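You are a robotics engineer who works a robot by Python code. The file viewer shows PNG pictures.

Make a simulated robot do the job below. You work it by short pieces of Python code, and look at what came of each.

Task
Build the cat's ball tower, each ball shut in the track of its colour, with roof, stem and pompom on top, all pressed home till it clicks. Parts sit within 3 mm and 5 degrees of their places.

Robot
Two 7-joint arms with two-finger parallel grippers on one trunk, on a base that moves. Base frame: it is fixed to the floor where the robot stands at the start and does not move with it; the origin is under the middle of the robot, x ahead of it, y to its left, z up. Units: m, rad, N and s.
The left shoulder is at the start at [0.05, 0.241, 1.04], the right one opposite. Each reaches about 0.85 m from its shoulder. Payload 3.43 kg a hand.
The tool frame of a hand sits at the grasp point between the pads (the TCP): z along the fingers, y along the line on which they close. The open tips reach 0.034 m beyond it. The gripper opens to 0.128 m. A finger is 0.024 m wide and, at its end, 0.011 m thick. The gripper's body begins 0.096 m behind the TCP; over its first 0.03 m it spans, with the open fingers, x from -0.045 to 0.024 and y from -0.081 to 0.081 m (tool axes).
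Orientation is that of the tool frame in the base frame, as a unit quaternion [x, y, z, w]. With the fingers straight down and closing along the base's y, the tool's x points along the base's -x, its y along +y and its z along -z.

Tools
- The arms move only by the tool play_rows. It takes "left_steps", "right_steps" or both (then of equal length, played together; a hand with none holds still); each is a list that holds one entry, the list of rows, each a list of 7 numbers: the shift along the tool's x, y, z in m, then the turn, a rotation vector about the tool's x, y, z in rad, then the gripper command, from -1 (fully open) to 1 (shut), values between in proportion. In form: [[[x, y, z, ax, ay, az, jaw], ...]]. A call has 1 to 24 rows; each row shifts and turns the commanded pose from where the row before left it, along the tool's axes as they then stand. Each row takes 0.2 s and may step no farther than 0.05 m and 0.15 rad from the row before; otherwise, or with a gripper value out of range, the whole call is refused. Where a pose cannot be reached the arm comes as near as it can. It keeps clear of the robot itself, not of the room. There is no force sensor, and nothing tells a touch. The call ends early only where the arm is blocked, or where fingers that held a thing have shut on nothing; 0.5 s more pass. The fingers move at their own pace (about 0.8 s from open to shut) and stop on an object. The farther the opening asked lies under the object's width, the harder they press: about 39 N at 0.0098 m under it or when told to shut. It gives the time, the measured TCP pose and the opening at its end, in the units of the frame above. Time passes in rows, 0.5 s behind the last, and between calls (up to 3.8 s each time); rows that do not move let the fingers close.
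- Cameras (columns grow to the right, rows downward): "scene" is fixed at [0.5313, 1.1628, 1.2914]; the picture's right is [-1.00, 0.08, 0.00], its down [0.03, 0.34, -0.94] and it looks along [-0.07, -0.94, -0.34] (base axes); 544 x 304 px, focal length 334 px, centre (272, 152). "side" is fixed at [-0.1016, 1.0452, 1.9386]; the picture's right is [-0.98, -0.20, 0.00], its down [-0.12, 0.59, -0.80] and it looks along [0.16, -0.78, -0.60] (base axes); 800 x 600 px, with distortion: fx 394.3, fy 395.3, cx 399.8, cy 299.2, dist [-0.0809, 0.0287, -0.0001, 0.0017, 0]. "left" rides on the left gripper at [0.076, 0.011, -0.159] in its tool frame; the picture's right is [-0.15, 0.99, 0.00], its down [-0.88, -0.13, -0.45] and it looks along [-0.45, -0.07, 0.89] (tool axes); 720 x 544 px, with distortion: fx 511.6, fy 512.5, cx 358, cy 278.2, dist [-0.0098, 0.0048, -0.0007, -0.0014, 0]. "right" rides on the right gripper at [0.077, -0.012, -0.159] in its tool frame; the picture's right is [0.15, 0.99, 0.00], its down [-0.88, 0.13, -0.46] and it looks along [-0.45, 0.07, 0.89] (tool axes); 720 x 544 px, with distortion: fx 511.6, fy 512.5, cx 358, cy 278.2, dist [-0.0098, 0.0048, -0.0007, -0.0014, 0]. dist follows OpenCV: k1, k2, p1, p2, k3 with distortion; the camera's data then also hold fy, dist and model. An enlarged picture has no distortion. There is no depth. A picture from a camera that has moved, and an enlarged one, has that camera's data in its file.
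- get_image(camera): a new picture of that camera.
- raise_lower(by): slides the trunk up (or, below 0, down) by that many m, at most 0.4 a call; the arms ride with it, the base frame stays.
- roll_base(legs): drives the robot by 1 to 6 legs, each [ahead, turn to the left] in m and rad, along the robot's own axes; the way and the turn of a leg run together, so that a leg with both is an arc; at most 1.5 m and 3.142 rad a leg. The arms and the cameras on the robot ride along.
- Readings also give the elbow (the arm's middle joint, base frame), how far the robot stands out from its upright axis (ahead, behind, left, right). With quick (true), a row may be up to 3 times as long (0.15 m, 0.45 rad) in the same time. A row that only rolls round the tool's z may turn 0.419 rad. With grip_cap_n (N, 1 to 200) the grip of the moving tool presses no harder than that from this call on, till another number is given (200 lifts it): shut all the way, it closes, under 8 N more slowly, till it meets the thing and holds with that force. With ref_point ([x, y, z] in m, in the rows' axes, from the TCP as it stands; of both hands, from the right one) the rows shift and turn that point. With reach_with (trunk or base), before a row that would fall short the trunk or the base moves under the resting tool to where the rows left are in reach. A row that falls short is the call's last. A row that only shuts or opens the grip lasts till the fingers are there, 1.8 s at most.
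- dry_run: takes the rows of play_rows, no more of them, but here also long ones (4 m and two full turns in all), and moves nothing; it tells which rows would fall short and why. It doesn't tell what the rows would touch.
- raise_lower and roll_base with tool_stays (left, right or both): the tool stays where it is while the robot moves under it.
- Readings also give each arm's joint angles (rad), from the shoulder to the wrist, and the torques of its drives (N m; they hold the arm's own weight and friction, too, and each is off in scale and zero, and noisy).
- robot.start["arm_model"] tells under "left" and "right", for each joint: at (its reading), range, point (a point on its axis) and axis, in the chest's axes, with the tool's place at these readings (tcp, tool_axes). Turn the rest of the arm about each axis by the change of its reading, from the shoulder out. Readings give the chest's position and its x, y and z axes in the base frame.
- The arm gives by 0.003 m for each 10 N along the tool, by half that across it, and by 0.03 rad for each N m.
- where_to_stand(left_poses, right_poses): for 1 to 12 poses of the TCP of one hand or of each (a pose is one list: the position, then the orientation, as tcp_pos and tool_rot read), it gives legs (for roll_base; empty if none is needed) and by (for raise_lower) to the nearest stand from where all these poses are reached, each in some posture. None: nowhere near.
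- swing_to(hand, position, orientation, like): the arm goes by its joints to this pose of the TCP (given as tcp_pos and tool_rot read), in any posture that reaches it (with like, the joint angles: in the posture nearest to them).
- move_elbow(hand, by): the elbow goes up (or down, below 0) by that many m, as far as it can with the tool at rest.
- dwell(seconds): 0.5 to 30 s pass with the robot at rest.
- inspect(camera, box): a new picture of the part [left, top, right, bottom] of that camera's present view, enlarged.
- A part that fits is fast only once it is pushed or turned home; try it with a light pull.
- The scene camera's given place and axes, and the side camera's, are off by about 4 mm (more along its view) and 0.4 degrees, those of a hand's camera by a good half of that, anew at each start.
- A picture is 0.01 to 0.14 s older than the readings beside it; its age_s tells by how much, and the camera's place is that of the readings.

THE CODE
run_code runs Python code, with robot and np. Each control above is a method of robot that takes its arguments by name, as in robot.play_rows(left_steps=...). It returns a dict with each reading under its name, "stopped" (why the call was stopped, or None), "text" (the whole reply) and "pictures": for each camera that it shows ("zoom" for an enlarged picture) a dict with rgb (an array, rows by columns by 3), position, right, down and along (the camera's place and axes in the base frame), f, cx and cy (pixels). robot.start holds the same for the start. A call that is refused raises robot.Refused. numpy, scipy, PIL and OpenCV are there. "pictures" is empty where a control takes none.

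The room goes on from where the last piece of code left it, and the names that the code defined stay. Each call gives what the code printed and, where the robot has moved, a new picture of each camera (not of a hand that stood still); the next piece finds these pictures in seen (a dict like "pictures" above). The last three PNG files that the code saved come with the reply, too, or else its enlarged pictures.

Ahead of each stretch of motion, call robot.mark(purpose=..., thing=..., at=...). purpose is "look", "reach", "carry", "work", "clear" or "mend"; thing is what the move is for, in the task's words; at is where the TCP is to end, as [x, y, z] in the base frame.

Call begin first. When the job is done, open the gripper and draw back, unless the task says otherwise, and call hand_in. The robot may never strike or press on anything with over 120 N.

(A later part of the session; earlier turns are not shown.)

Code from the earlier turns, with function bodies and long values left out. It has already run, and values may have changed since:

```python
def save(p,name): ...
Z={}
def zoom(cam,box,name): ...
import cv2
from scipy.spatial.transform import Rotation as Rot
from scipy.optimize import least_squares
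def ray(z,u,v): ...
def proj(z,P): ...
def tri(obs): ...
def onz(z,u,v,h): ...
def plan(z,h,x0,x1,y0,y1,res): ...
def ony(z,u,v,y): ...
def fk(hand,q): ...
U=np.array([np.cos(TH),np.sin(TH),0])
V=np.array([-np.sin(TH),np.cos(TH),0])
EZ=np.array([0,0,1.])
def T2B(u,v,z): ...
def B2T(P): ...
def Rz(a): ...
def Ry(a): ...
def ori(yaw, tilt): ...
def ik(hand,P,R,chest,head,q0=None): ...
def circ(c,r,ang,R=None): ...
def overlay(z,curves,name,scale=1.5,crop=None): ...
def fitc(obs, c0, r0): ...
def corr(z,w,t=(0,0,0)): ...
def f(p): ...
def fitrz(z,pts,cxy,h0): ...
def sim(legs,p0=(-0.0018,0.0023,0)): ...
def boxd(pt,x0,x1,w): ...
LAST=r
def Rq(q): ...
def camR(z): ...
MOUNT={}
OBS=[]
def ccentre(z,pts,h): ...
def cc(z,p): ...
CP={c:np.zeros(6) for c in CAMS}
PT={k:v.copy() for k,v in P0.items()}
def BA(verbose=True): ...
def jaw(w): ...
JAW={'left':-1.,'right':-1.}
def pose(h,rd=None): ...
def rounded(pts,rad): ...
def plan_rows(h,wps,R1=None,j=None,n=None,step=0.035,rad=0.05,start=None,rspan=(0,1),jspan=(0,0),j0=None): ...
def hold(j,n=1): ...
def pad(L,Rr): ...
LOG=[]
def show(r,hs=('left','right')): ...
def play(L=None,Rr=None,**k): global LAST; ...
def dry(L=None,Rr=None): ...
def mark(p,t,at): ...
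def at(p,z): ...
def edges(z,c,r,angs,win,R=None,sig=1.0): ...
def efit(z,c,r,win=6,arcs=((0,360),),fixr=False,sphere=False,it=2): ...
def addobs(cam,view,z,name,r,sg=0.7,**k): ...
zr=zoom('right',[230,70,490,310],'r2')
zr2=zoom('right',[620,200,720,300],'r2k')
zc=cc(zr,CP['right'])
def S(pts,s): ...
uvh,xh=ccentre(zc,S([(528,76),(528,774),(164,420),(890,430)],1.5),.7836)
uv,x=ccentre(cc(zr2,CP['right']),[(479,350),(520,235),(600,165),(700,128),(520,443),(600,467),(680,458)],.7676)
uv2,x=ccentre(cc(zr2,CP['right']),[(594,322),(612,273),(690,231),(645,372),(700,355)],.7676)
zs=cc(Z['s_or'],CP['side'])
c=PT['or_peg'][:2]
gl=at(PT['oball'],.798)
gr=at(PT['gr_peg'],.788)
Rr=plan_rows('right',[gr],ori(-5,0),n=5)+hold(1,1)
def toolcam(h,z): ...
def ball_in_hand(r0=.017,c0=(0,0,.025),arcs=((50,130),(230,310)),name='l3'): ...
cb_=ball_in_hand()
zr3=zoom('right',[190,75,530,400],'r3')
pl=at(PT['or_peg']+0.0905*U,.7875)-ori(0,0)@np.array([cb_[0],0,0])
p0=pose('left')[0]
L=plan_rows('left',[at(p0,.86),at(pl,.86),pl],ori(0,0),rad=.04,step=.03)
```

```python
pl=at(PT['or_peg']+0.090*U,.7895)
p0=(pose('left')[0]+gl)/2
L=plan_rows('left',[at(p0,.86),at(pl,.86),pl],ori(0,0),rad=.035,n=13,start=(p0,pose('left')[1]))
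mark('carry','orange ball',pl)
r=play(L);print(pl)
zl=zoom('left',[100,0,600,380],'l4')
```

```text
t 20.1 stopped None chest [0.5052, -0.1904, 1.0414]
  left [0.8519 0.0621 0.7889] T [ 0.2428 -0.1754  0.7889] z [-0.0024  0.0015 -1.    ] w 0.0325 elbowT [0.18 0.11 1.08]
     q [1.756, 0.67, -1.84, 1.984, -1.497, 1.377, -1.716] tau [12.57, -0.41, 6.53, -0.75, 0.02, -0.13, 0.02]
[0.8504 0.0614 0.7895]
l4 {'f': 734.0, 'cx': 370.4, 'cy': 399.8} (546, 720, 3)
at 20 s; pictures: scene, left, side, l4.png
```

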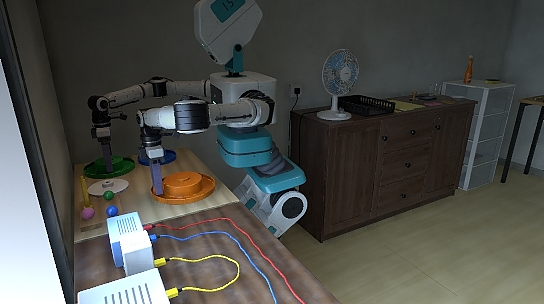

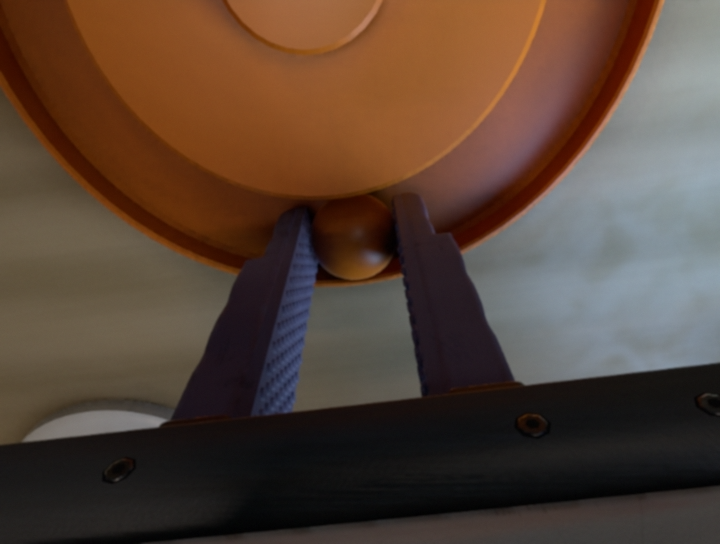

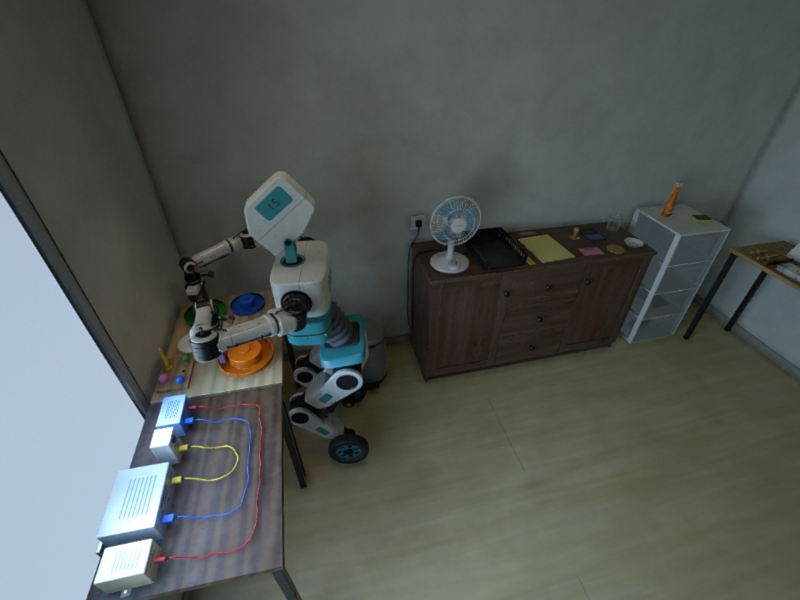

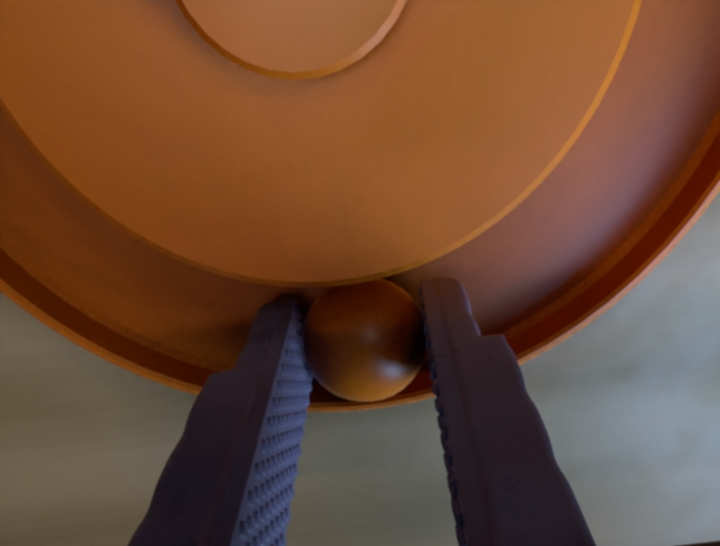

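```python
def TT(p,R): T=np.eye(4);T[:3,:3]=R;T[:3,3]=p;return T
inv=np.linalg.inv
def rowsT(rows):
    T=np.eye(4)
    for w in rows: T=T@TT(w[:3],Rot.from_rotvec(w[3:6]).as_matrix())
    return T
A1=inv(TT(*pose('left',LOG[0])))@TT(gl,ori(0,0));B1=inv(TT(*pose('right',LOG[0])))@TT(gr,ori(-5,0))
HIST={'left':[(np.eye(4),LOG[0],1),(A1,LOG[1],1),(A1@rowsT(L),LOG[2],1)],'right':[(np.eye(4),LOG[0],1),(B1,LOG[1],1),(B1,LOG[2],1)]}
print([x['right_tcp_pos'] for x in LOG],[x['right_tool_rot'] for x in LOG])
def cmd(h,verbose=False):
    Hs=[x for x in HIST[h] if x[2]>0][-10:];Cn=HIST[h][-1][0];Tn=TT(*pose(h,Hs[-1][1]))@inv(Hs[-1][0])@Cn
    def mk(x): return TT(Tn[:3,3]+x[:3],Rot.from_rotvec(x[3:]).as_matrix()@Tn[:3,:3])
    def f(x):
        out=[]
        for C,rd,w in Hs:
            T=mk(x)@inv(Cn)@C;p,R=pose(h,rd);out+=list((p-T[:3,3])/.001)+list(Rot.from_matrix(R@T[:3,:3].T).as_rotvec()/.003)
        return out
    s=least_squares(f,np.zeros(6),x_scale=.001)
    if verbose: print(h,(s.fun.reshape(-1,6)*[1,1,1,3,3,3]).round(1))
    T=mk(s.x);return T[:3,3],T[:3,:3]
for h in HIST: p,R=cmd(h,True);print(p,R[:,2])
def play(L=None,Rr=None,contact=(),**k):
    global LAST
    r=robot.play_rows(**pad(L,Rr),**k);LAST=r;LOG.append(r)
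    for h,x in(('left',L),('right',Rr)):
        if x: JAW[h]=x[-1][6];HIST[h].append((HIST[h][-1][0]@rowsT(x),r,0 if h in contact else 1))
        elif r[h+'_tcp_pos']!=HIST[h][-1][1][h+'_tcp_pos']: HIST[h].append((HIST[h][-1][0],r,HIST[h][-1][2]))
    hs=[h for h,x in(('left',L),('right',Rr)) if x];show(r,hs)
    for h in hs: print('  cmd',h,cmd(h)[0],'meas-cmd mm',((pose(h)[0]-cmd(h)[0])*1000).round(1))
    if r['stopped']: print(r['text'])
    return r
zl=zoom('left',[200,0,410,110],'l4p');V4=seen['left']
z=toolcam('right',zr3)
for pts,h in (([(357,264),(357,421),(272,342),(441,342)],-.0068),([(357,76),(357,525),(117,300),(598,300)],.002)):
    print(ccentre(z,pts,h)[1])
overlay(z,[circ([0,0,-.0068],.0172,np.linspace(0,6.28,40)),circ([0,0,.002],.052,np.linspace(0,6.28,80))],'r3.png',1.5)
```

```text
[[1.1119, -0.2004, 0.8642], [1.1124, -0.2005, 0.7877], [1.1124, -0.2005, 0.7877]] [[-0.17, 0.985, 0.0, -0.001], [-0.174, 0.985, 0.0, -0.001], [-0.174, 0.985, 0.0, -0.001]]
left [[ 0.6 -0.3 -0.2  0.3  0.9 -2.3]
 [-1.6 -0.2  0.6 -1.2 -1.5 -0.1]
 [ 1.   0.5 -0.4  0.3  0.9  2. ]]
[0.8509 0.0616 0.7893] [-0.0015  0.0012 -1.    ]
right [[-0.   0.6  0.2  0.4 -1.3 -3.9]
 [ 0.  -0.3 -0.1  0.   0.7  2. ]
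 [ 0.  -0.3 -0.1  0.   0.7  2. ]]
[ 1.1124 -0.2002  0.7878] [-0.0013 -0.0004 -1.    ]
l4p {'f': 1751.9, 'cx': 540.8, 'cy': 955.8} (546, 720, 3)
[0.0007 0.     0.0175]
[0.     0.0003 0.0514]
at 20 s; pictures: l4p.png, r3.png
```

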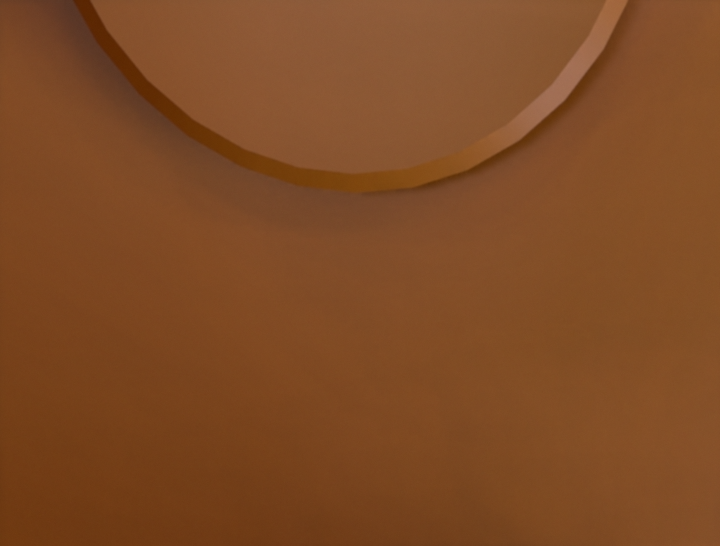

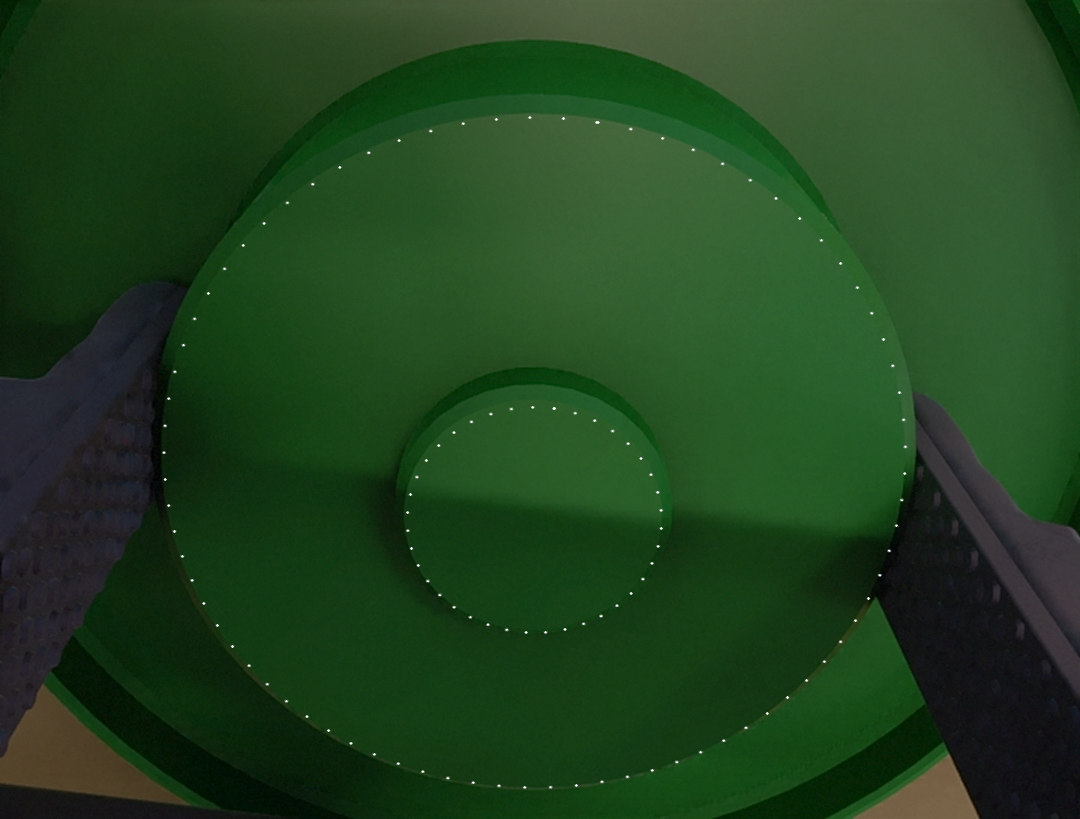

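```python
z=cc(zl,CP['left'])
uv,x=ccentre(z,[(91,0),(150,82),(243,149),(300,166),(357,173),(412,166),(463,149),(510,119),(549,83),(609,0)],.7946);print(uv,x)
z4=cc(Z['l4'],CP['left'])
print(ccentre(z4,[(4,100),(100,212),(200,262),(310,279),(450,243),(560,150),(634,3)],.786)[1])
c,r_,E,m=efit(cc(V4,CP['left']),at(PT['or_peg'],.762),.1142,win=5,arcs=((-50,-5),(55,105)));print(c,r_,m)
OBS.append(('left','l4',zl,'or_peg',*uv,3))
uv,x=ccentre(cc(zr3,CP['right']),[(357,267),(357,421),(272,342),(441,342)],.7946);OBS.append(('right','r3',zr3,'gr_peg',*uv,2))
BA()
gl=at(PT['gball'],.799);p0,R0=cmd('left')
L1=hold(jaw(.046),1)+plan_rows('left',[at(p0,.865),at(gl,.865),gl],ori(0,0),jaw(.05),rad=.035,n=13,start=(p0,R0),jspan=(.2,.4),j0=jaw(.046))+hold(jaw(.028),1)
dry(L1)
```

```text
[ 341.1349 -156.9979] [0.7683 0.0241 0.0223]
[0.7679 0.0238 0.067 ]
[0.7683 0.0232 0.762 ] 0.11264912781364968 0.3797548366538902
scene [-0.14  0.12  0.16] [-2.2  0.8 -4.8]
side [-0.13  0.04 -0.01] [ 0.7  1.9 -1.5]
left [-0.21  0.07 -0.03] [ 1.2 -0.4  0.4]
right [-0.06  0.01 -0.27] [ 0.8 -2.4 -2.7]
fg [0.0118 0.0651 0.0339] cost 14.208525605174366
bball [0.9526 0.2186 0.7723] [ 0.3997 -0.0753  0.7723]
bl_peg [ 0.9417 -0.3069  0.7938] [ 0.1702 -0.5482  0.7938]
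gball [1.0028 0.1097 0.7723] [ 0.3997 -0.1952  0.7723]
gr_peg [ 1.1126 -0.1999  0.7938] [ 0.3702 -0.5224  0.7938]
oball [0.9776 0.1641 0.7724] [ 0.3996 -0.1353  0.7724]
or_peg [0.7684 0.0238 0.7938] [ 0.151  -0.1753  0.7938]
pom [1.0198 0.228  0.7721] [ 0.4647 -0.0949  0.7721]
roofhole [ 1.0499 -0.0083  0.7688] [ 0.3933 -0.3221  0.7688]
stemtop [1.0489 0.1639 0.8683] [ 0.4644 -0.1652  0.8683]
every row is in reach
at 20 s; pictures: scene, side
```

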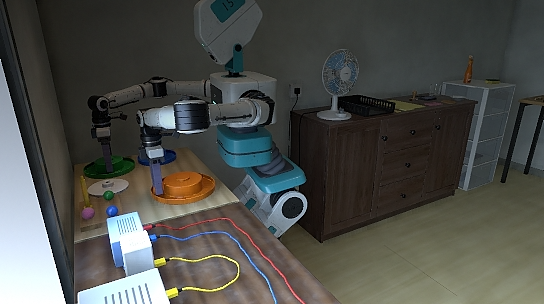

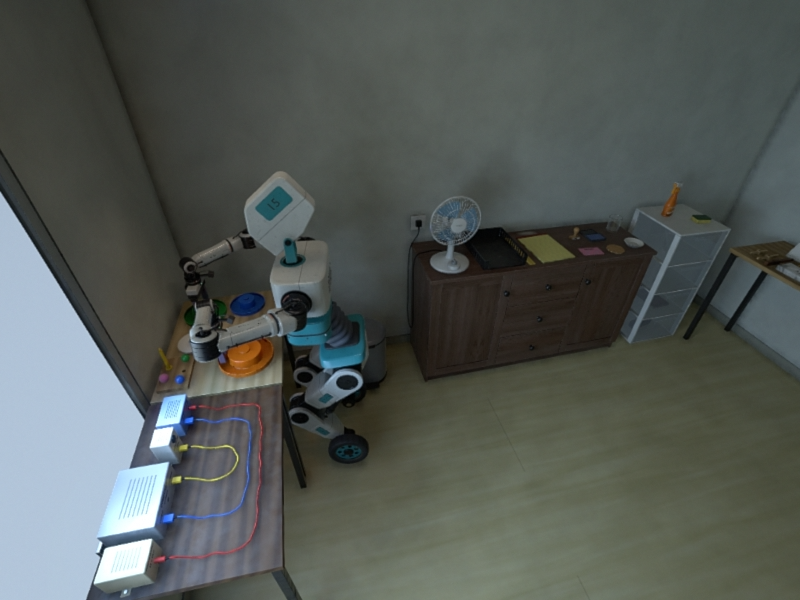

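```python
p0,R0=cmd('left');p1=at(p0+0.02*U,.865)
L=hold(jaw(.048),1)+plan_rows('left',[at(p0,.85),p1],ori(0,0),rad=.02,n=4,start=(p0,R0),j0=jaw(.048))
mark('clear','orange ball',p1)
r=play(L)
```

```text
t 21.6 stopped None chest [0.5065, -0.1914, 1.0393]
  left [0.8693 0.0708 0.8661] T [ 0.2623 -0.1748  0.8661] z [-0.0024  0.0015 -1.    ] w 0.0476 elbowT [0.17 0.11 1.12]
     q [1.885, 0.665, -1.752, 1.887, -1.33, 1.511, -1.81] tau [12.96, -0.74, 6.96, -1.81, 0.07, -0.07, 0.02]
  cmd left [0.8692 0.0702 0.8653] meas-cmd mm [0.1 0.6 0.8]
at 22 s; pictures: scene, left, side
```

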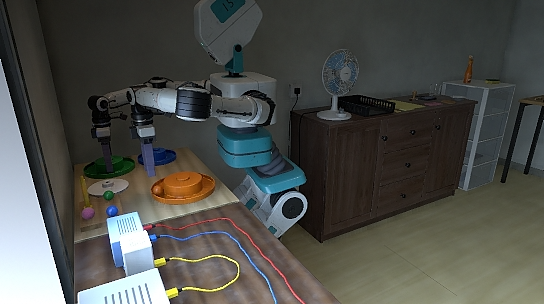

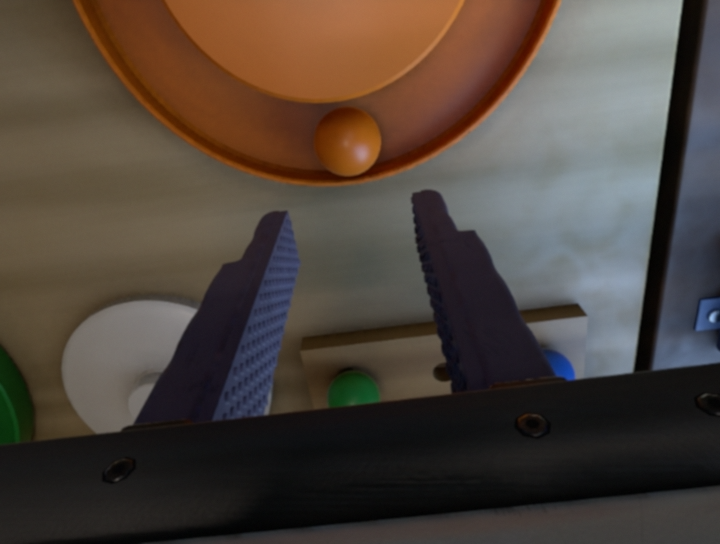

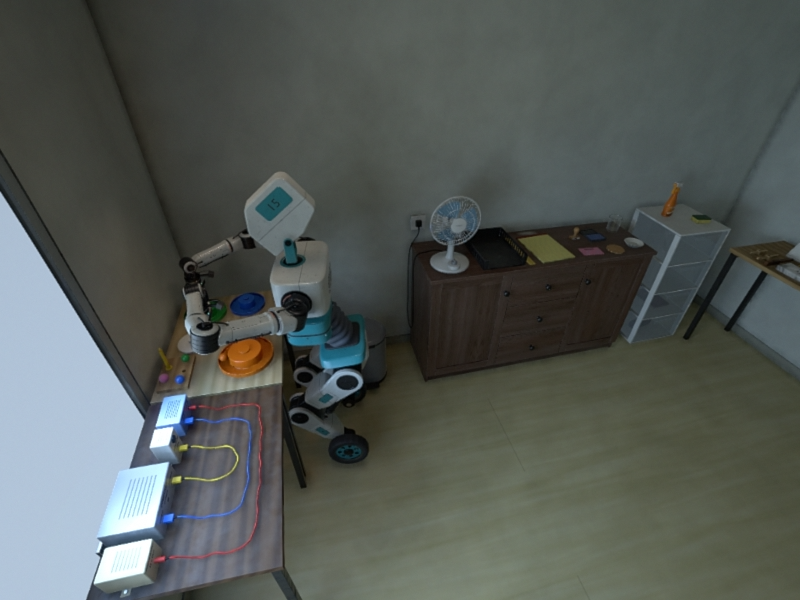

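```python
gl=at(PT['gball'],.7985);st=cmd('left')
L=plan_rows('left',[at(gl,.865),gl],ori(0,0),jaw(.05),rad=.04,n=11,start=st)+hold(jaw(.05),1)+hold(jaw(.028),1)
st=cmd('right');pr=at(PT['or_peg'],.851)
Rr=plan_rows('right',[at(st[0],.878),at(pr,.878),pr],ori(15,0),rad=.045,n=18,start=st,rspan=(.12,.9))
d=robot.dry_run(**pad(L,Rr));print(d['text'])
if 'every row is in reach' in d['text']:
    mark('carry','green track',at(pr,.834));r=play(L,Rr);print(gl,pr)
    zoom('scene',[140,150,228,208],'c5');zoom('side',[208,322,284,382],'s5')
```

```text
every row is in reach
t 25.6 stopped None chest [0.506, -0.1909, 1.0403]
  left [1.0019 0.1096 0.8003] T [ 0.3989 -0.1949  0.8003] z [ 0.002   0.0004 -1.    ] w 0.0324 elbowT [0.21 0.04 1.07]
     q [1.688, 0.408, -1.792, 1.237, -1.412, 1.442, -2.196] tau [15.63, 0.05, 6.25, -1.06, 0.06, -0.25, 0.06]
  right [0.767  0.0256 0.8514] T [ 0.1504 -0.1731  0.8514] z [ 0.005   0.0039 -1.    ] w 0.1067 elbowT [ 0.14 -0.47  1.1 ]
     q [1.765, -0.176, -1.587, 1.587, -1.386, 1.517, -1.784] tau [13.69, 1.41, 5.41, 0.16, 0.1, -0.05, -0.11]
  cmd left [1.0026 0.1097 0.7989] meas-cmd mm [-0.7 -0.1  1.4]
  cmd right [0.7682 0.0244 0.851 ] meas-cmd mm [-1.2  1.2  0.4]
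[1.0028 0.1097 0.7985] [0.7684 0.0238 0.851 ]
c5 {'f': 1753.5, 'cx': 733.2, 'cy': 10.5} (304, 544, 3)
s5 {'f': 3851.0, 'cx': 1930.3, 'cy': -224.1} (602, 800, 3)
at 26 s; pictures: scene, right, left, side, c5.png, s5.png
```

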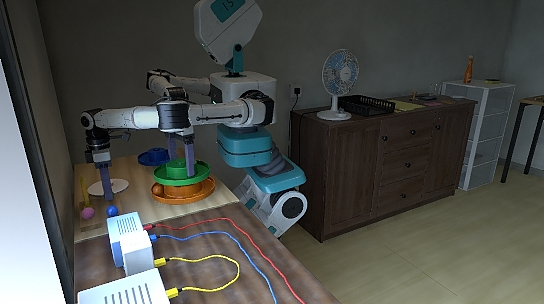

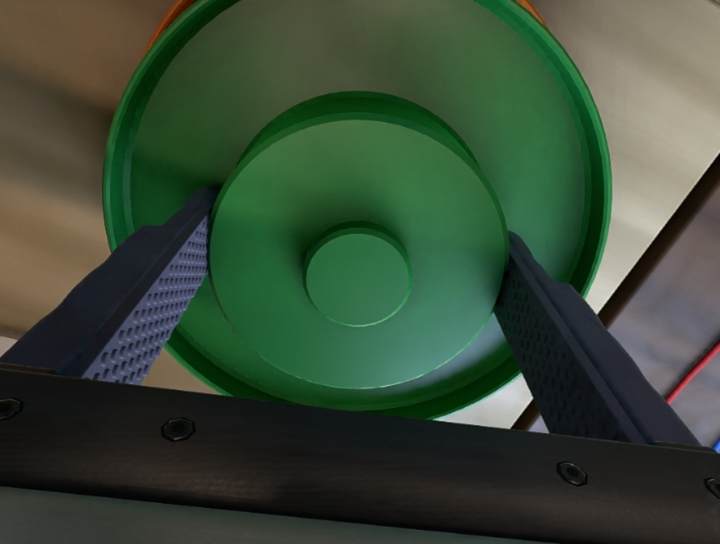

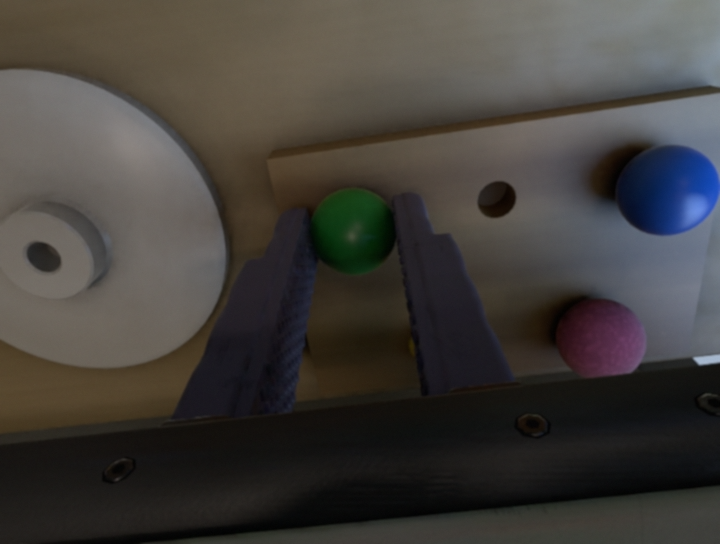

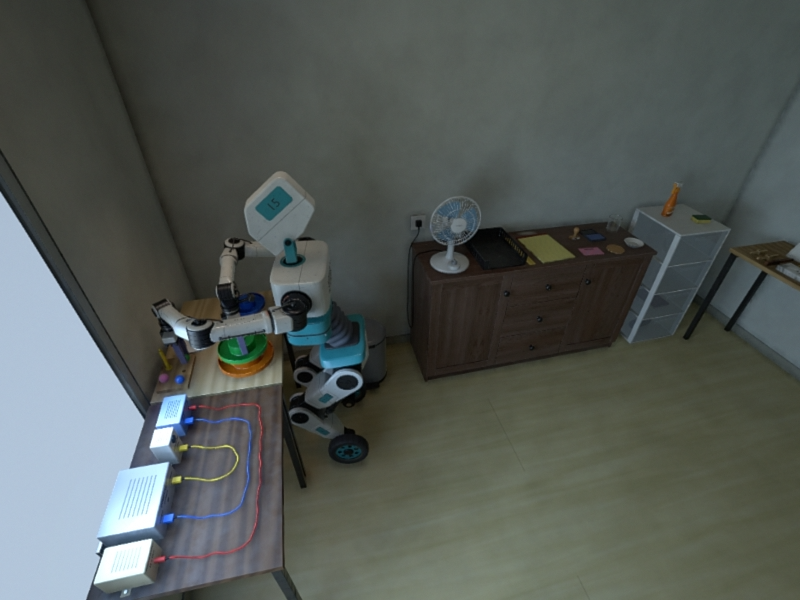

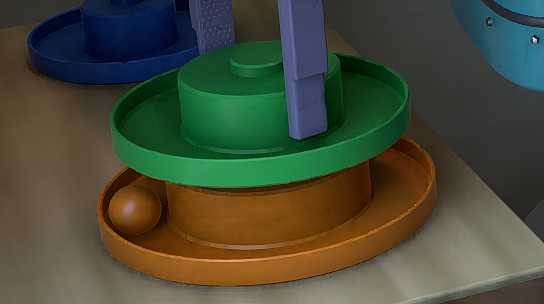

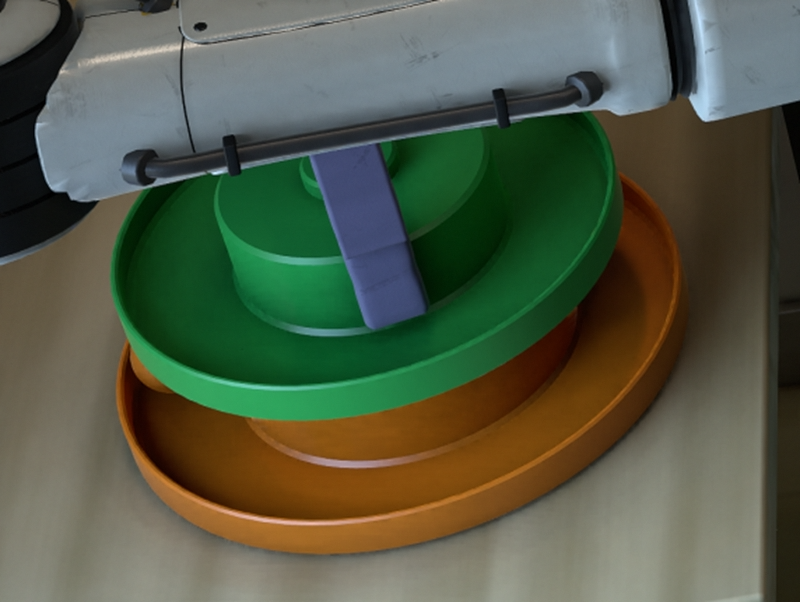

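```python
def cylfit(views,c,r,ht,win=5,free_r=True,name=None,free_h=False):
    # views: (picture, [(top?,a0,a1)...]) angles in deg from the direction toward the camera
    x=np.array([*c,r,ht],float)
    for it in range(3):
        D=[];Es=[]
        for z,arcs in views:
            d=z['position']-x[:3];a0=np.arctan2(d[1],d[0]);EE=[]
            for top,a,b in arcs:
                E=edges(z,x[:3]+EZ*x[4]*top,x[3],a0+np.radians(np.arange(a,b,1.5)),win if it==0 else 2.5)
                if len(E): D.append((z,top,E));EE.append(E)
            Es.append(EE)
        def f(p):
            out=[]
            for z,top,E in D:
                cc_=p[:3]+EZ*p[4]*top;Q=np.array([onz(z,u,v,cc_[2]) for u,v in E])-cc_;an=np.arctan2(Q[:,1],Q[:,0])
                uv=proj(z,circ(cc_,p[3],an));tg=proj(z,circ(cc_,p[3],an+1e-3))-uv;tg/=np.linalg.norm(tg,axis=1)[:,None]
                out.append((E-uv)[:,0]*tg[:,1]-(E-uv)[:,1]*tg[:,0])
            out.append([(p[3]-r)/(.003 if free_r else 1e-5),(p[4]-ht)/(.003 if free_h else 1e-5)])
            return np.concatenate(out)
        s=least_squares(f,x,x_scale=.001,loss='soft_l1',f_scale=.7);x=s.x
    if name:
        for i,(z,_) in enumerate(views): overlay(z,Es[i],f'{name}{i}.png',1.6)
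    return x,round(float(np.median(np.abs(s.fun))),2)
zc5,zs5=cc(Z['c5'],CP['scene']),cc(Z['s5'],CP['side'])
xg,m=cylfit([(zc5,[(0,-75,75),(1,95,130),(1,-130,-95)]),(zs5,[(0,-75,75),(1,95,115),(1,-112,-95)])],at(PT['or_peg'],.803),.098,.022,name='g',free_h=True);print('green',xg,m)
xo,m=cylfit([(cc(Z['c_or'],CP['scene']),[(0,-75,75),(1,95,130),(1,-130,-95)]),(cc(Z['s_or'],CP['side']),[(0,-75,75),(1,95,265)])],at(PT['or_peg'],.74),.113,.022,free_h=True);print('orange',xo,m)
zr=cc(seen['right'],CP['right'])
zz=zoom('right',[110,0,600,370],'r5');zz=cc(zz,CP['right'])
p,R=pose('right')
overlay(zz,[circ(at(PT['or_peg'],xo[2]+xo[4]),xo[3],np.arange(0,6.28,.03)),circ(p+R[:,2]*.026,xg[3],np.arange(0,6.28,.03),R)],'r5.png',2,crop=(0,0,720,200))
```

```text
green [0.7677 0.0257 0.806  0.0995 0.0155] 0.49
orange [0.7682 0.024  0.7412 0.114  0.0175] 0.74
r5 {'f': 749.4, 'cx': 363.4, 'cy': 408.8} (546, 720, 3)
at 26 s; pictures: g0.png, g1.png, r5.png
```

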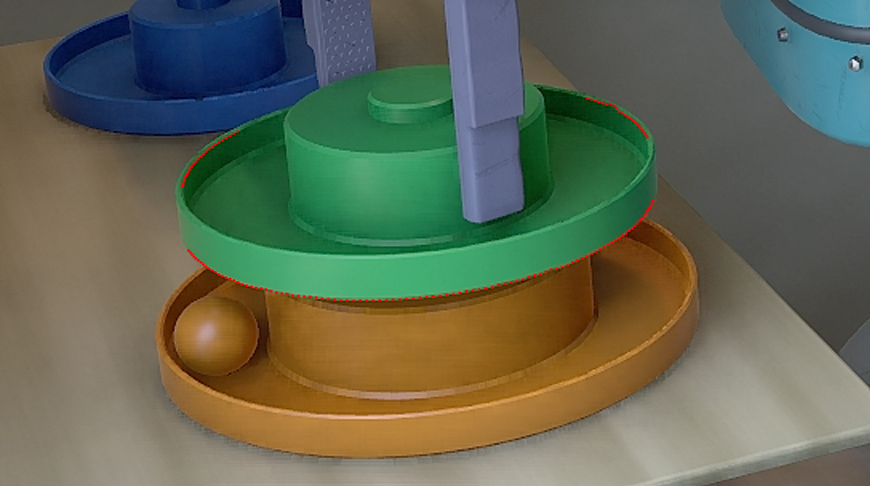

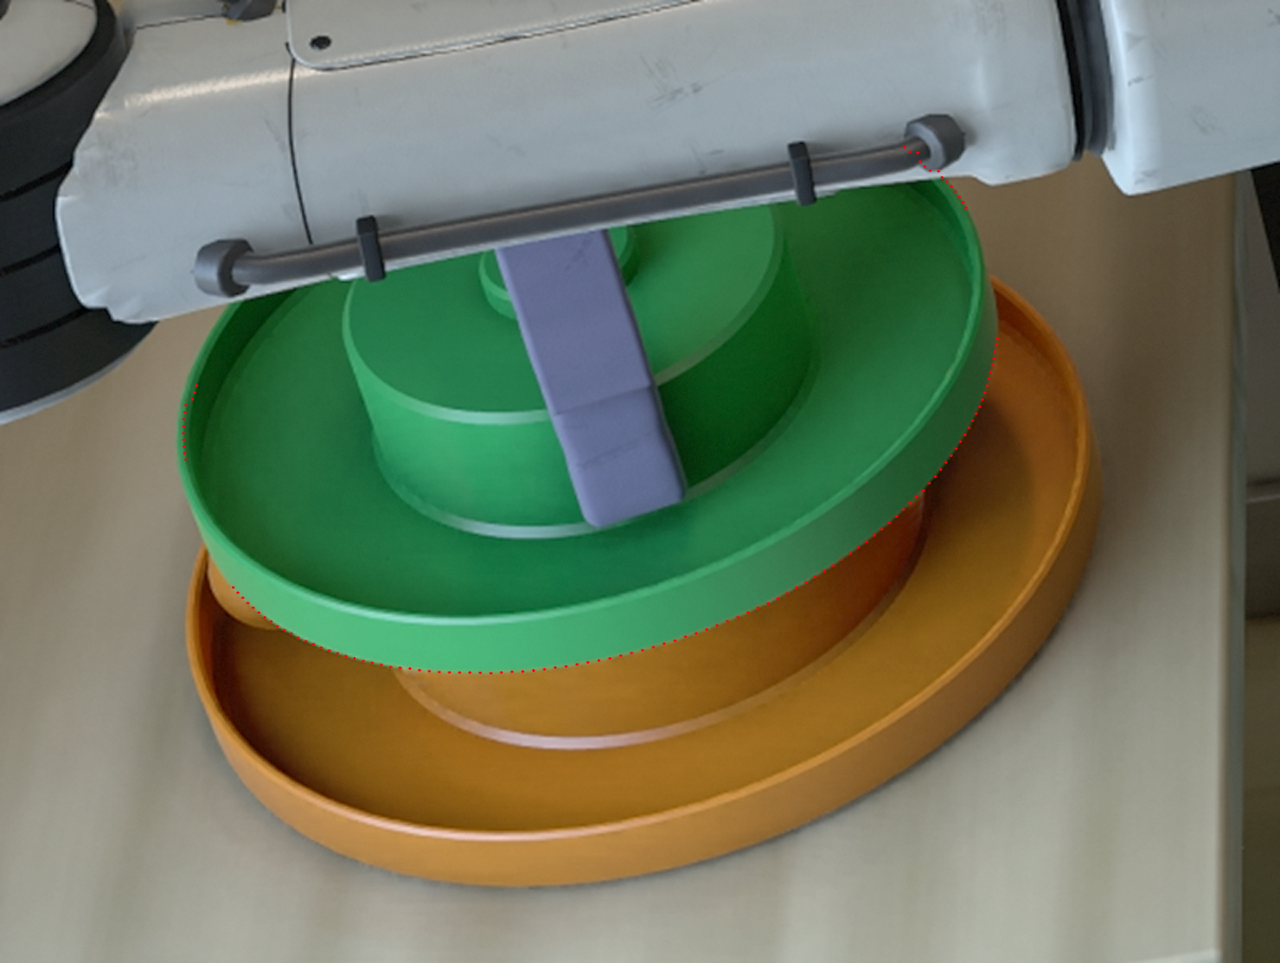

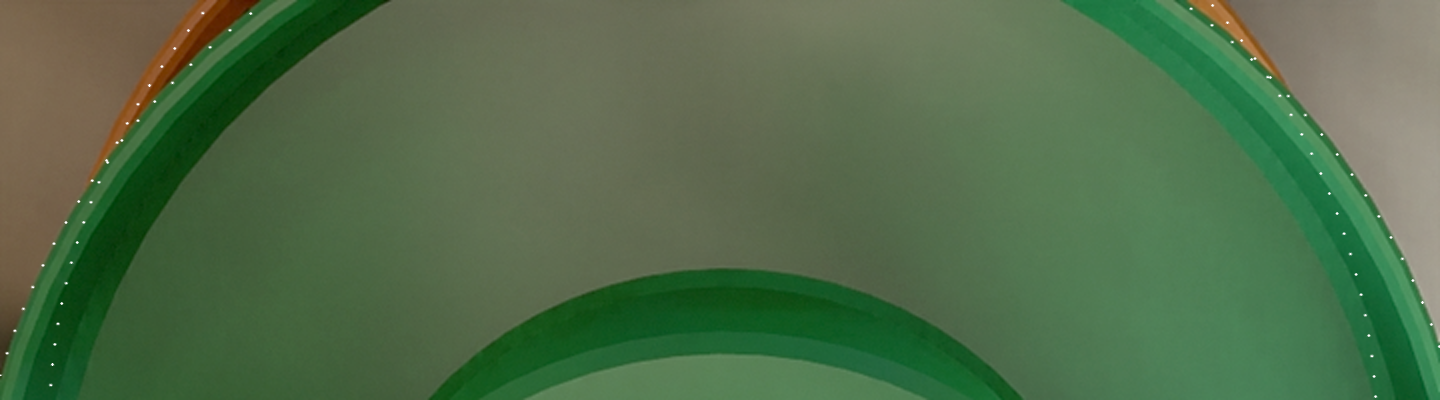

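```python
def rel(h,ds,j=None,rot=None):
    R=cmd(h)[1];j=JAW[h] if j is None else j
    rows=[[float(x) for x in(*(R.T@np.array(d,float)),0,0,0,j)] for d in ds]
    if rot is not None: rows[0][3:6]=[float(x) for x in R.T@np.array(rot)]
    return rows
def jac(h,rd):
    q=np.array(rd[h+'_joint angles']);p=fk(h,q)[0];A=np.array(rd['chest axes']).T
    return A@np.stack([(fk(h,q+1e-5*np.eye(7)[i])[0]-p)/1e-5 for i in range(7)],1)
def force(h,ref,rd=None):
    rd=rd or LAST;dt=np.array(rd[h+'_joint torques'])-ref[h+'_joint torques']
    return np.linalg.lstsq(jac(h,rd).T,dt,rcond=None)[0].round(1)
REF=LAST
mark('carry','green track',at(PT['or_peg'],.835))
r=play(Rr=rel('right',[(.0006,-.0017,-.004),(0,0,-.004),(0,0,-.004),(0,0,-.004)]),contact=('right',));print('F',force('right',REF))
zoom('scene',[140,150,228,208],'c6');zoom('side',[208,322,284,382],'s6')
def tierfit(cn,sn,z0,r0,name=None):
    return cylfit([(cc(Z[cn],CP['scene']),[(0,-75,75),(1,95,130),(1,-130,-95)]),(cc(Z[sn],CP['side']),[(0,-75,75),(1,95,105),(1,-112,-95)])],at(PT['or_peg'],z0),r0,.0155,name=name,free_r=False)
print(tierfit('c6','s6',.79,.0995))
```

```text
t 26.8 stopped None chest [0.506, -0.1909, 1.0402]
  right [0.7685 0.0217 0.8342] T [ 0.1502 -0.1773  0.8342] z [ 0.0024  0.0051 -1.    ] w 0.1067 elbowT [ 0.14 -0.48  1.09]
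     q [1.74, -0.166, -1.614, 1.6, -1.412, 1.492, -1.78] tau [13.84, 0.44, 5.06, 0.39, -0.12, 0.01, -0.03]
  cmd right [0.7688 0.0227 0.835 ] meas-cmd mm [-0.3 -1.  -0.8]
F [-0.8  0.5 -0.9]
c6 {'f': 1753.5, 'cx': 733.2, 'cy': 10.5} (304, 544, 3)
s6 {'f': 3851.0, 'cx': 1930.3, 'cy': -224.1} (602, 800, 3)
(array([0.7699, 0.0234, 0.7906, 0.0995, 0.0155]), 0.43)
at 27 s; pictures: scene, right, side, c6.png, s6.png
```

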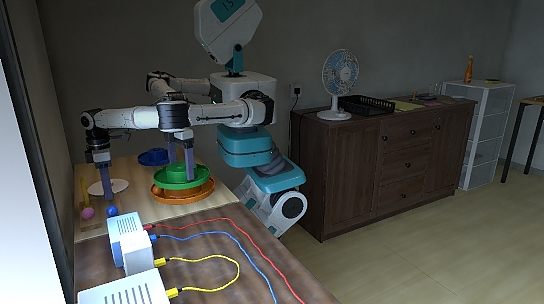

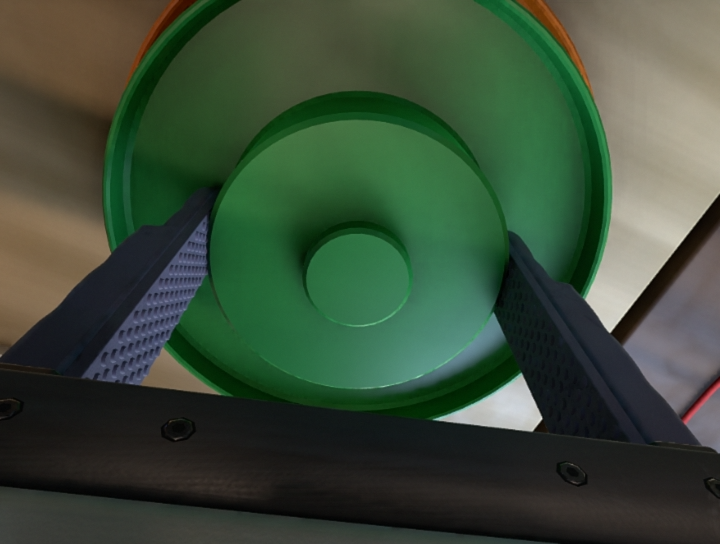

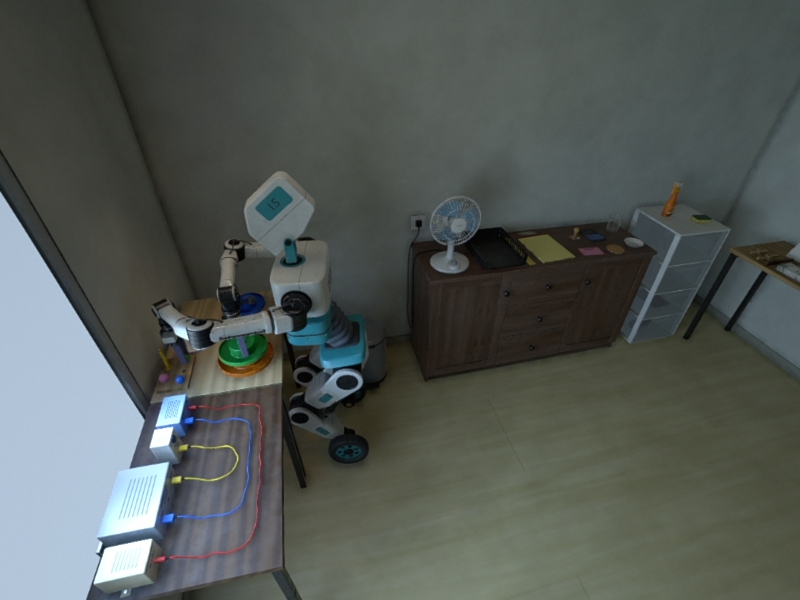

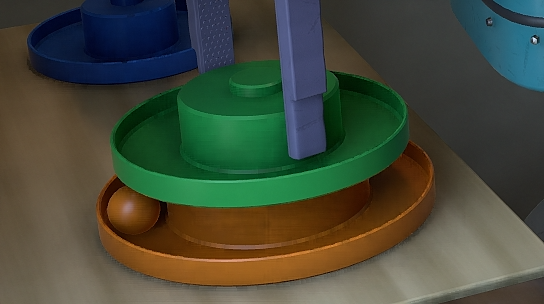

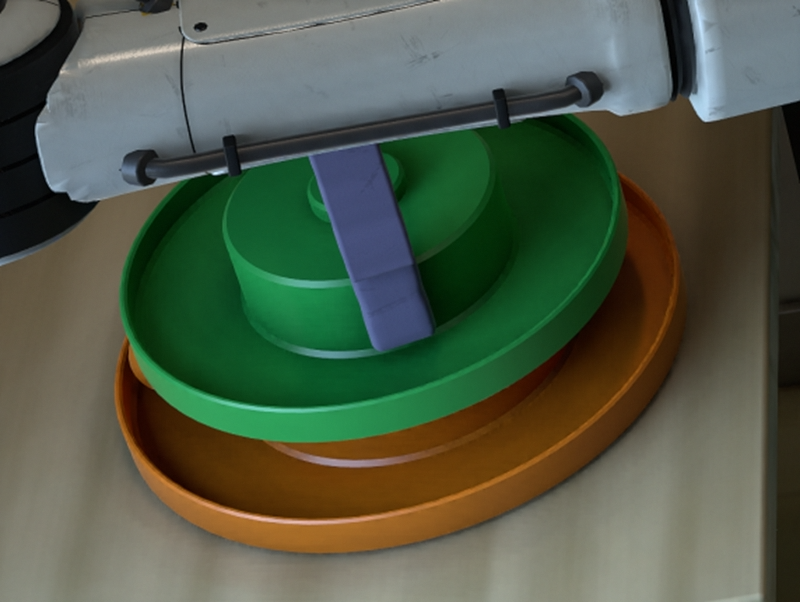

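```python
REF=LAST
mark('work','green track',at(PT['or_peg'],.831))
r=play(Rr=rel('right',[(0,0,-.003)]*4),contact=('right',));print('F',force('right',REF))
zoom('scene',[140,150,228,208],'c7');zoom('side',[208,322,284,382],'s7')
print(tierfit('c7','s7',.787,.0995))
```

```text
t 27.8 stopped None chest [0.5054, -0.1917, 1.0411]
  right [0.7687 0.0223 0.8323] T [ 0.1506 -0.1768  0.8323] z [ 0.  0. -1.] w 0.1067 elbowT [ 0.14 -0.48  1.09]
     q [1.731, -0.171, -1.62, 1.588, -1.41, 1.492, -1.787] tau [7.75, -0.94, 0.6, 1.08, -0.31, -0.62, 0.05]
  cmd right [0.7688 0.0227 0.823 ] meas-cmd mm [-0.1 -0.4  9.3]
F [ -1.2   3.2 -19.1]
c7 {'f': 1753.5, 'cx': 733.2, 'cy': 10.5} (304, 544, 3)
s7 {'f': 3851.0, 'cx': 1930.3, 'cy': -224.1} (602, 800, 3)
(array([0.7697, 0.0237, 0.7876, 0.0995, 0.0155]), 0.26)
at 28 s; pictures: scene, side, c7.png, s7.png
```

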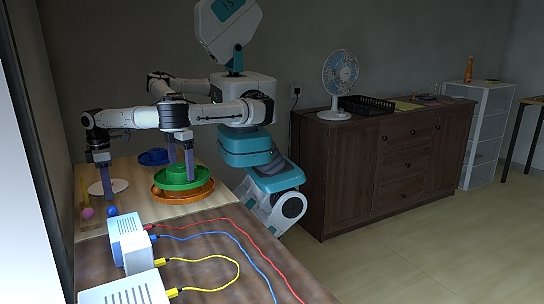

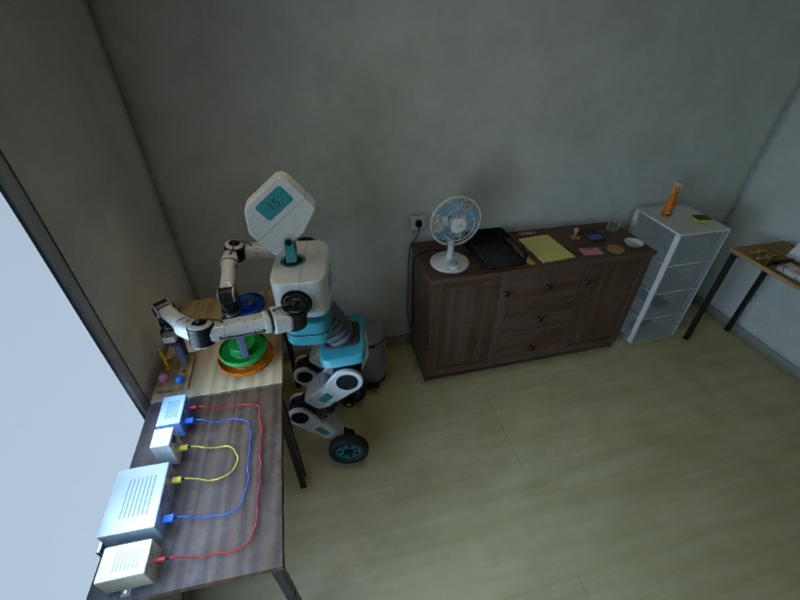

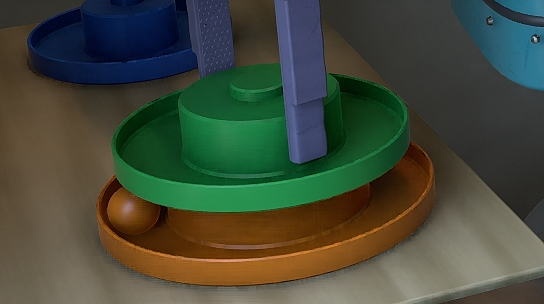

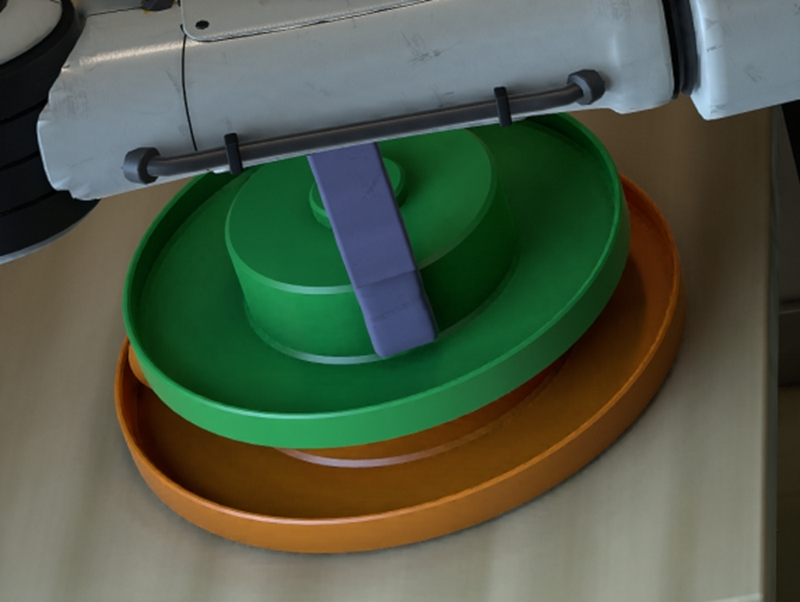

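```python
mark('work','green track',at(PT['or_peg'],.837))
r=play(Rr=rel('right',[(0,0,.006),(0,0,.005),(0,0,.003)]),contact=('right',));print('F',force('right',REF))
zoom('scene',[140,150,228,208],'c8');zoom('side',[208,322,284,382],'s8')
print(tierfit('c8','s8',.791,.0995))
def shift(a,b,box):
    l,t,rr,bb=box;g=lambda z:cv2.GaussianBlur(np.asarray(z['rgb']).astype(np.float32),(0,0),1)
    A,B=g(Z[a]),g(Z[b]);m=14
    res=cv2.matchTemplate(B[t-m:bb+m,l-m:rr+m],A[t:bb,l:rr],cv2.TM_CCOEFF_NORMED);j,i=np.unravel_index(res.argmax(),res.shape)
    sub=lambda a,b,c:.5*(a-c)/(a-2*b+c)
    try: return np.round([i-m+sub(*res[j,i-1:i+2]),j-m+sub(*res[j-1:j+2,i])],1),round(float(res.max()),2)
    except Exception: return (i-m,j-m),res.max()
print('orange shift px',shift('c7','c8',(120,245,400,290)))
```

```text
t 28.7 stopped None chest [0.5059, -0.1915, 1.0403]
  right [0.7682 0.0242 0.837 ] T [ 0.1509 -0.1749  0.837 ] z [ 0.0024  0.0051 -1.    ] w 0.1067 elbowT [ 0.14 -0.48  1.09]
     q [1.74, -0.168, -1.611, 1.597, -1.41, 1.496, -1.784] tau [15.01, 0.89, 6.08, -0.12, 0.12, 0.04, -0.1]
  cmd right [0.7688 0.0227 0.837 ] meas-cmd mm [-0.6  1.5 -0. ]
F [ 0.5 -0.2  3.9]
c8 {'f': 1753.5, 'cx': 733.2, 'cy': 10.5} (304, 544, 3)
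s8 {'f': 3851.0, 'cx': 1930.3, 'cy': -224.1} (602, 800, 3)
(array([0.7697, 0.0241, 0.7912, 0.0995, 0.0155]), 0.25)
orange shift px (array([ 2. , -4.6]), 0.9)
at 29 s; pictures: scene, right, side, c8.png, s8.png
```

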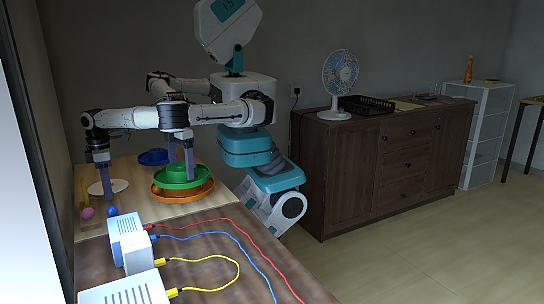

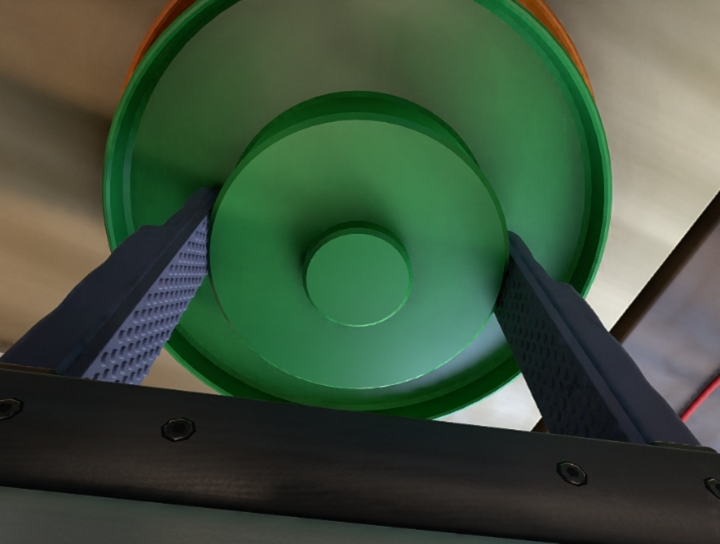

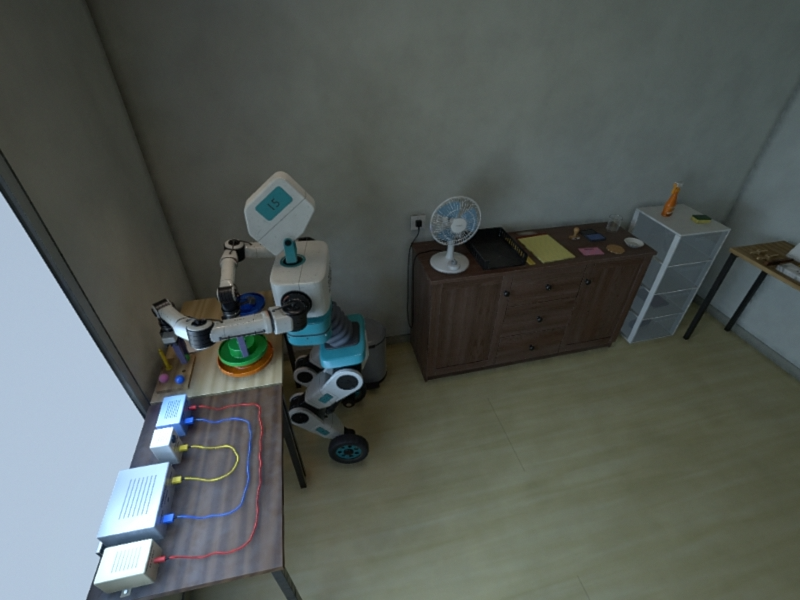

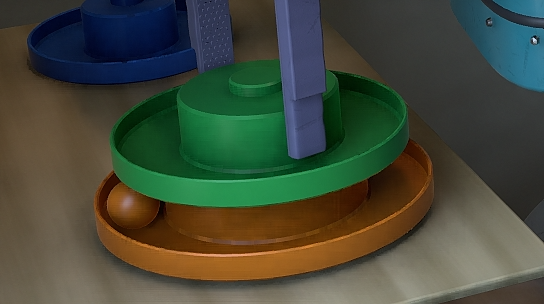

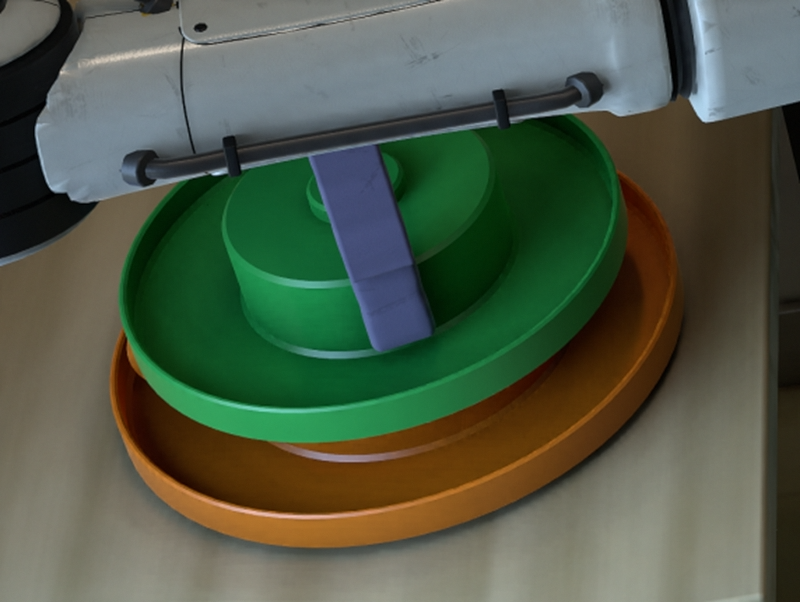

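```python
p0,R0=cmd('right');pd=p0-0.0052*EZ;p1=at(p0-0.02*V,.905)
Rr=rel('right',[(0,0,-.003),(0,0,-.0022)])+hold(1,1)+hold(-1,1)+plan_rows('right',[at(p0,.895),p1],ori(15,0),n=4,rad=.02,start=(pd,R0),j0=-1)
mark('clear','green track',p1)
r=play(Rr=Rr)
zoom('scene',[140,150,228,208],'c9');zoom('side',[208,322,284,382],'s9');zoom('right',[270,80,530,320],'r9')
print(tierfit('c9','s9',.7876,.0995))
```

```text
t 30.9 stopped None chest [0.5058, -0.1917, 1.0405]
  right [0.7765 0.0047 0.9058] T [ 0.1503 -0.1961  0.9058] z [ 0.0012  0.0026 -1.    ] w 0.1274 elbowT [ 0.14 -0.5   1.12]
     q [1.838, -0.101, -1.487, 1.616, -1.304, 1.611, -1.805] tau [13.87, 0.69, 4.73, -0.3, 0.13, 0.08, -0.09]
  cmd right [0.7771 0.0046 0.9052] meas-cmd mm [-0.6  0.1  0.6]
c9 {'f': 1753.5, 'cx': 733.2, 'cy': 10.5} (304, 544, 3)
s9 {'f': 3851.0, 'cx': 1930.3, 'cy': -224.1} (602, 800, 3)
r9 {'f': 1164.1, 'cx': 263.5, 'cy': 451.0} (546, 720, 3)
(array([0.7698, 0.0243, 0.7877, 0.0995, 0.0155]), 0.31)
at 31 s; pictures: scene, right, side, c9.png, s9.png, r9.png
```

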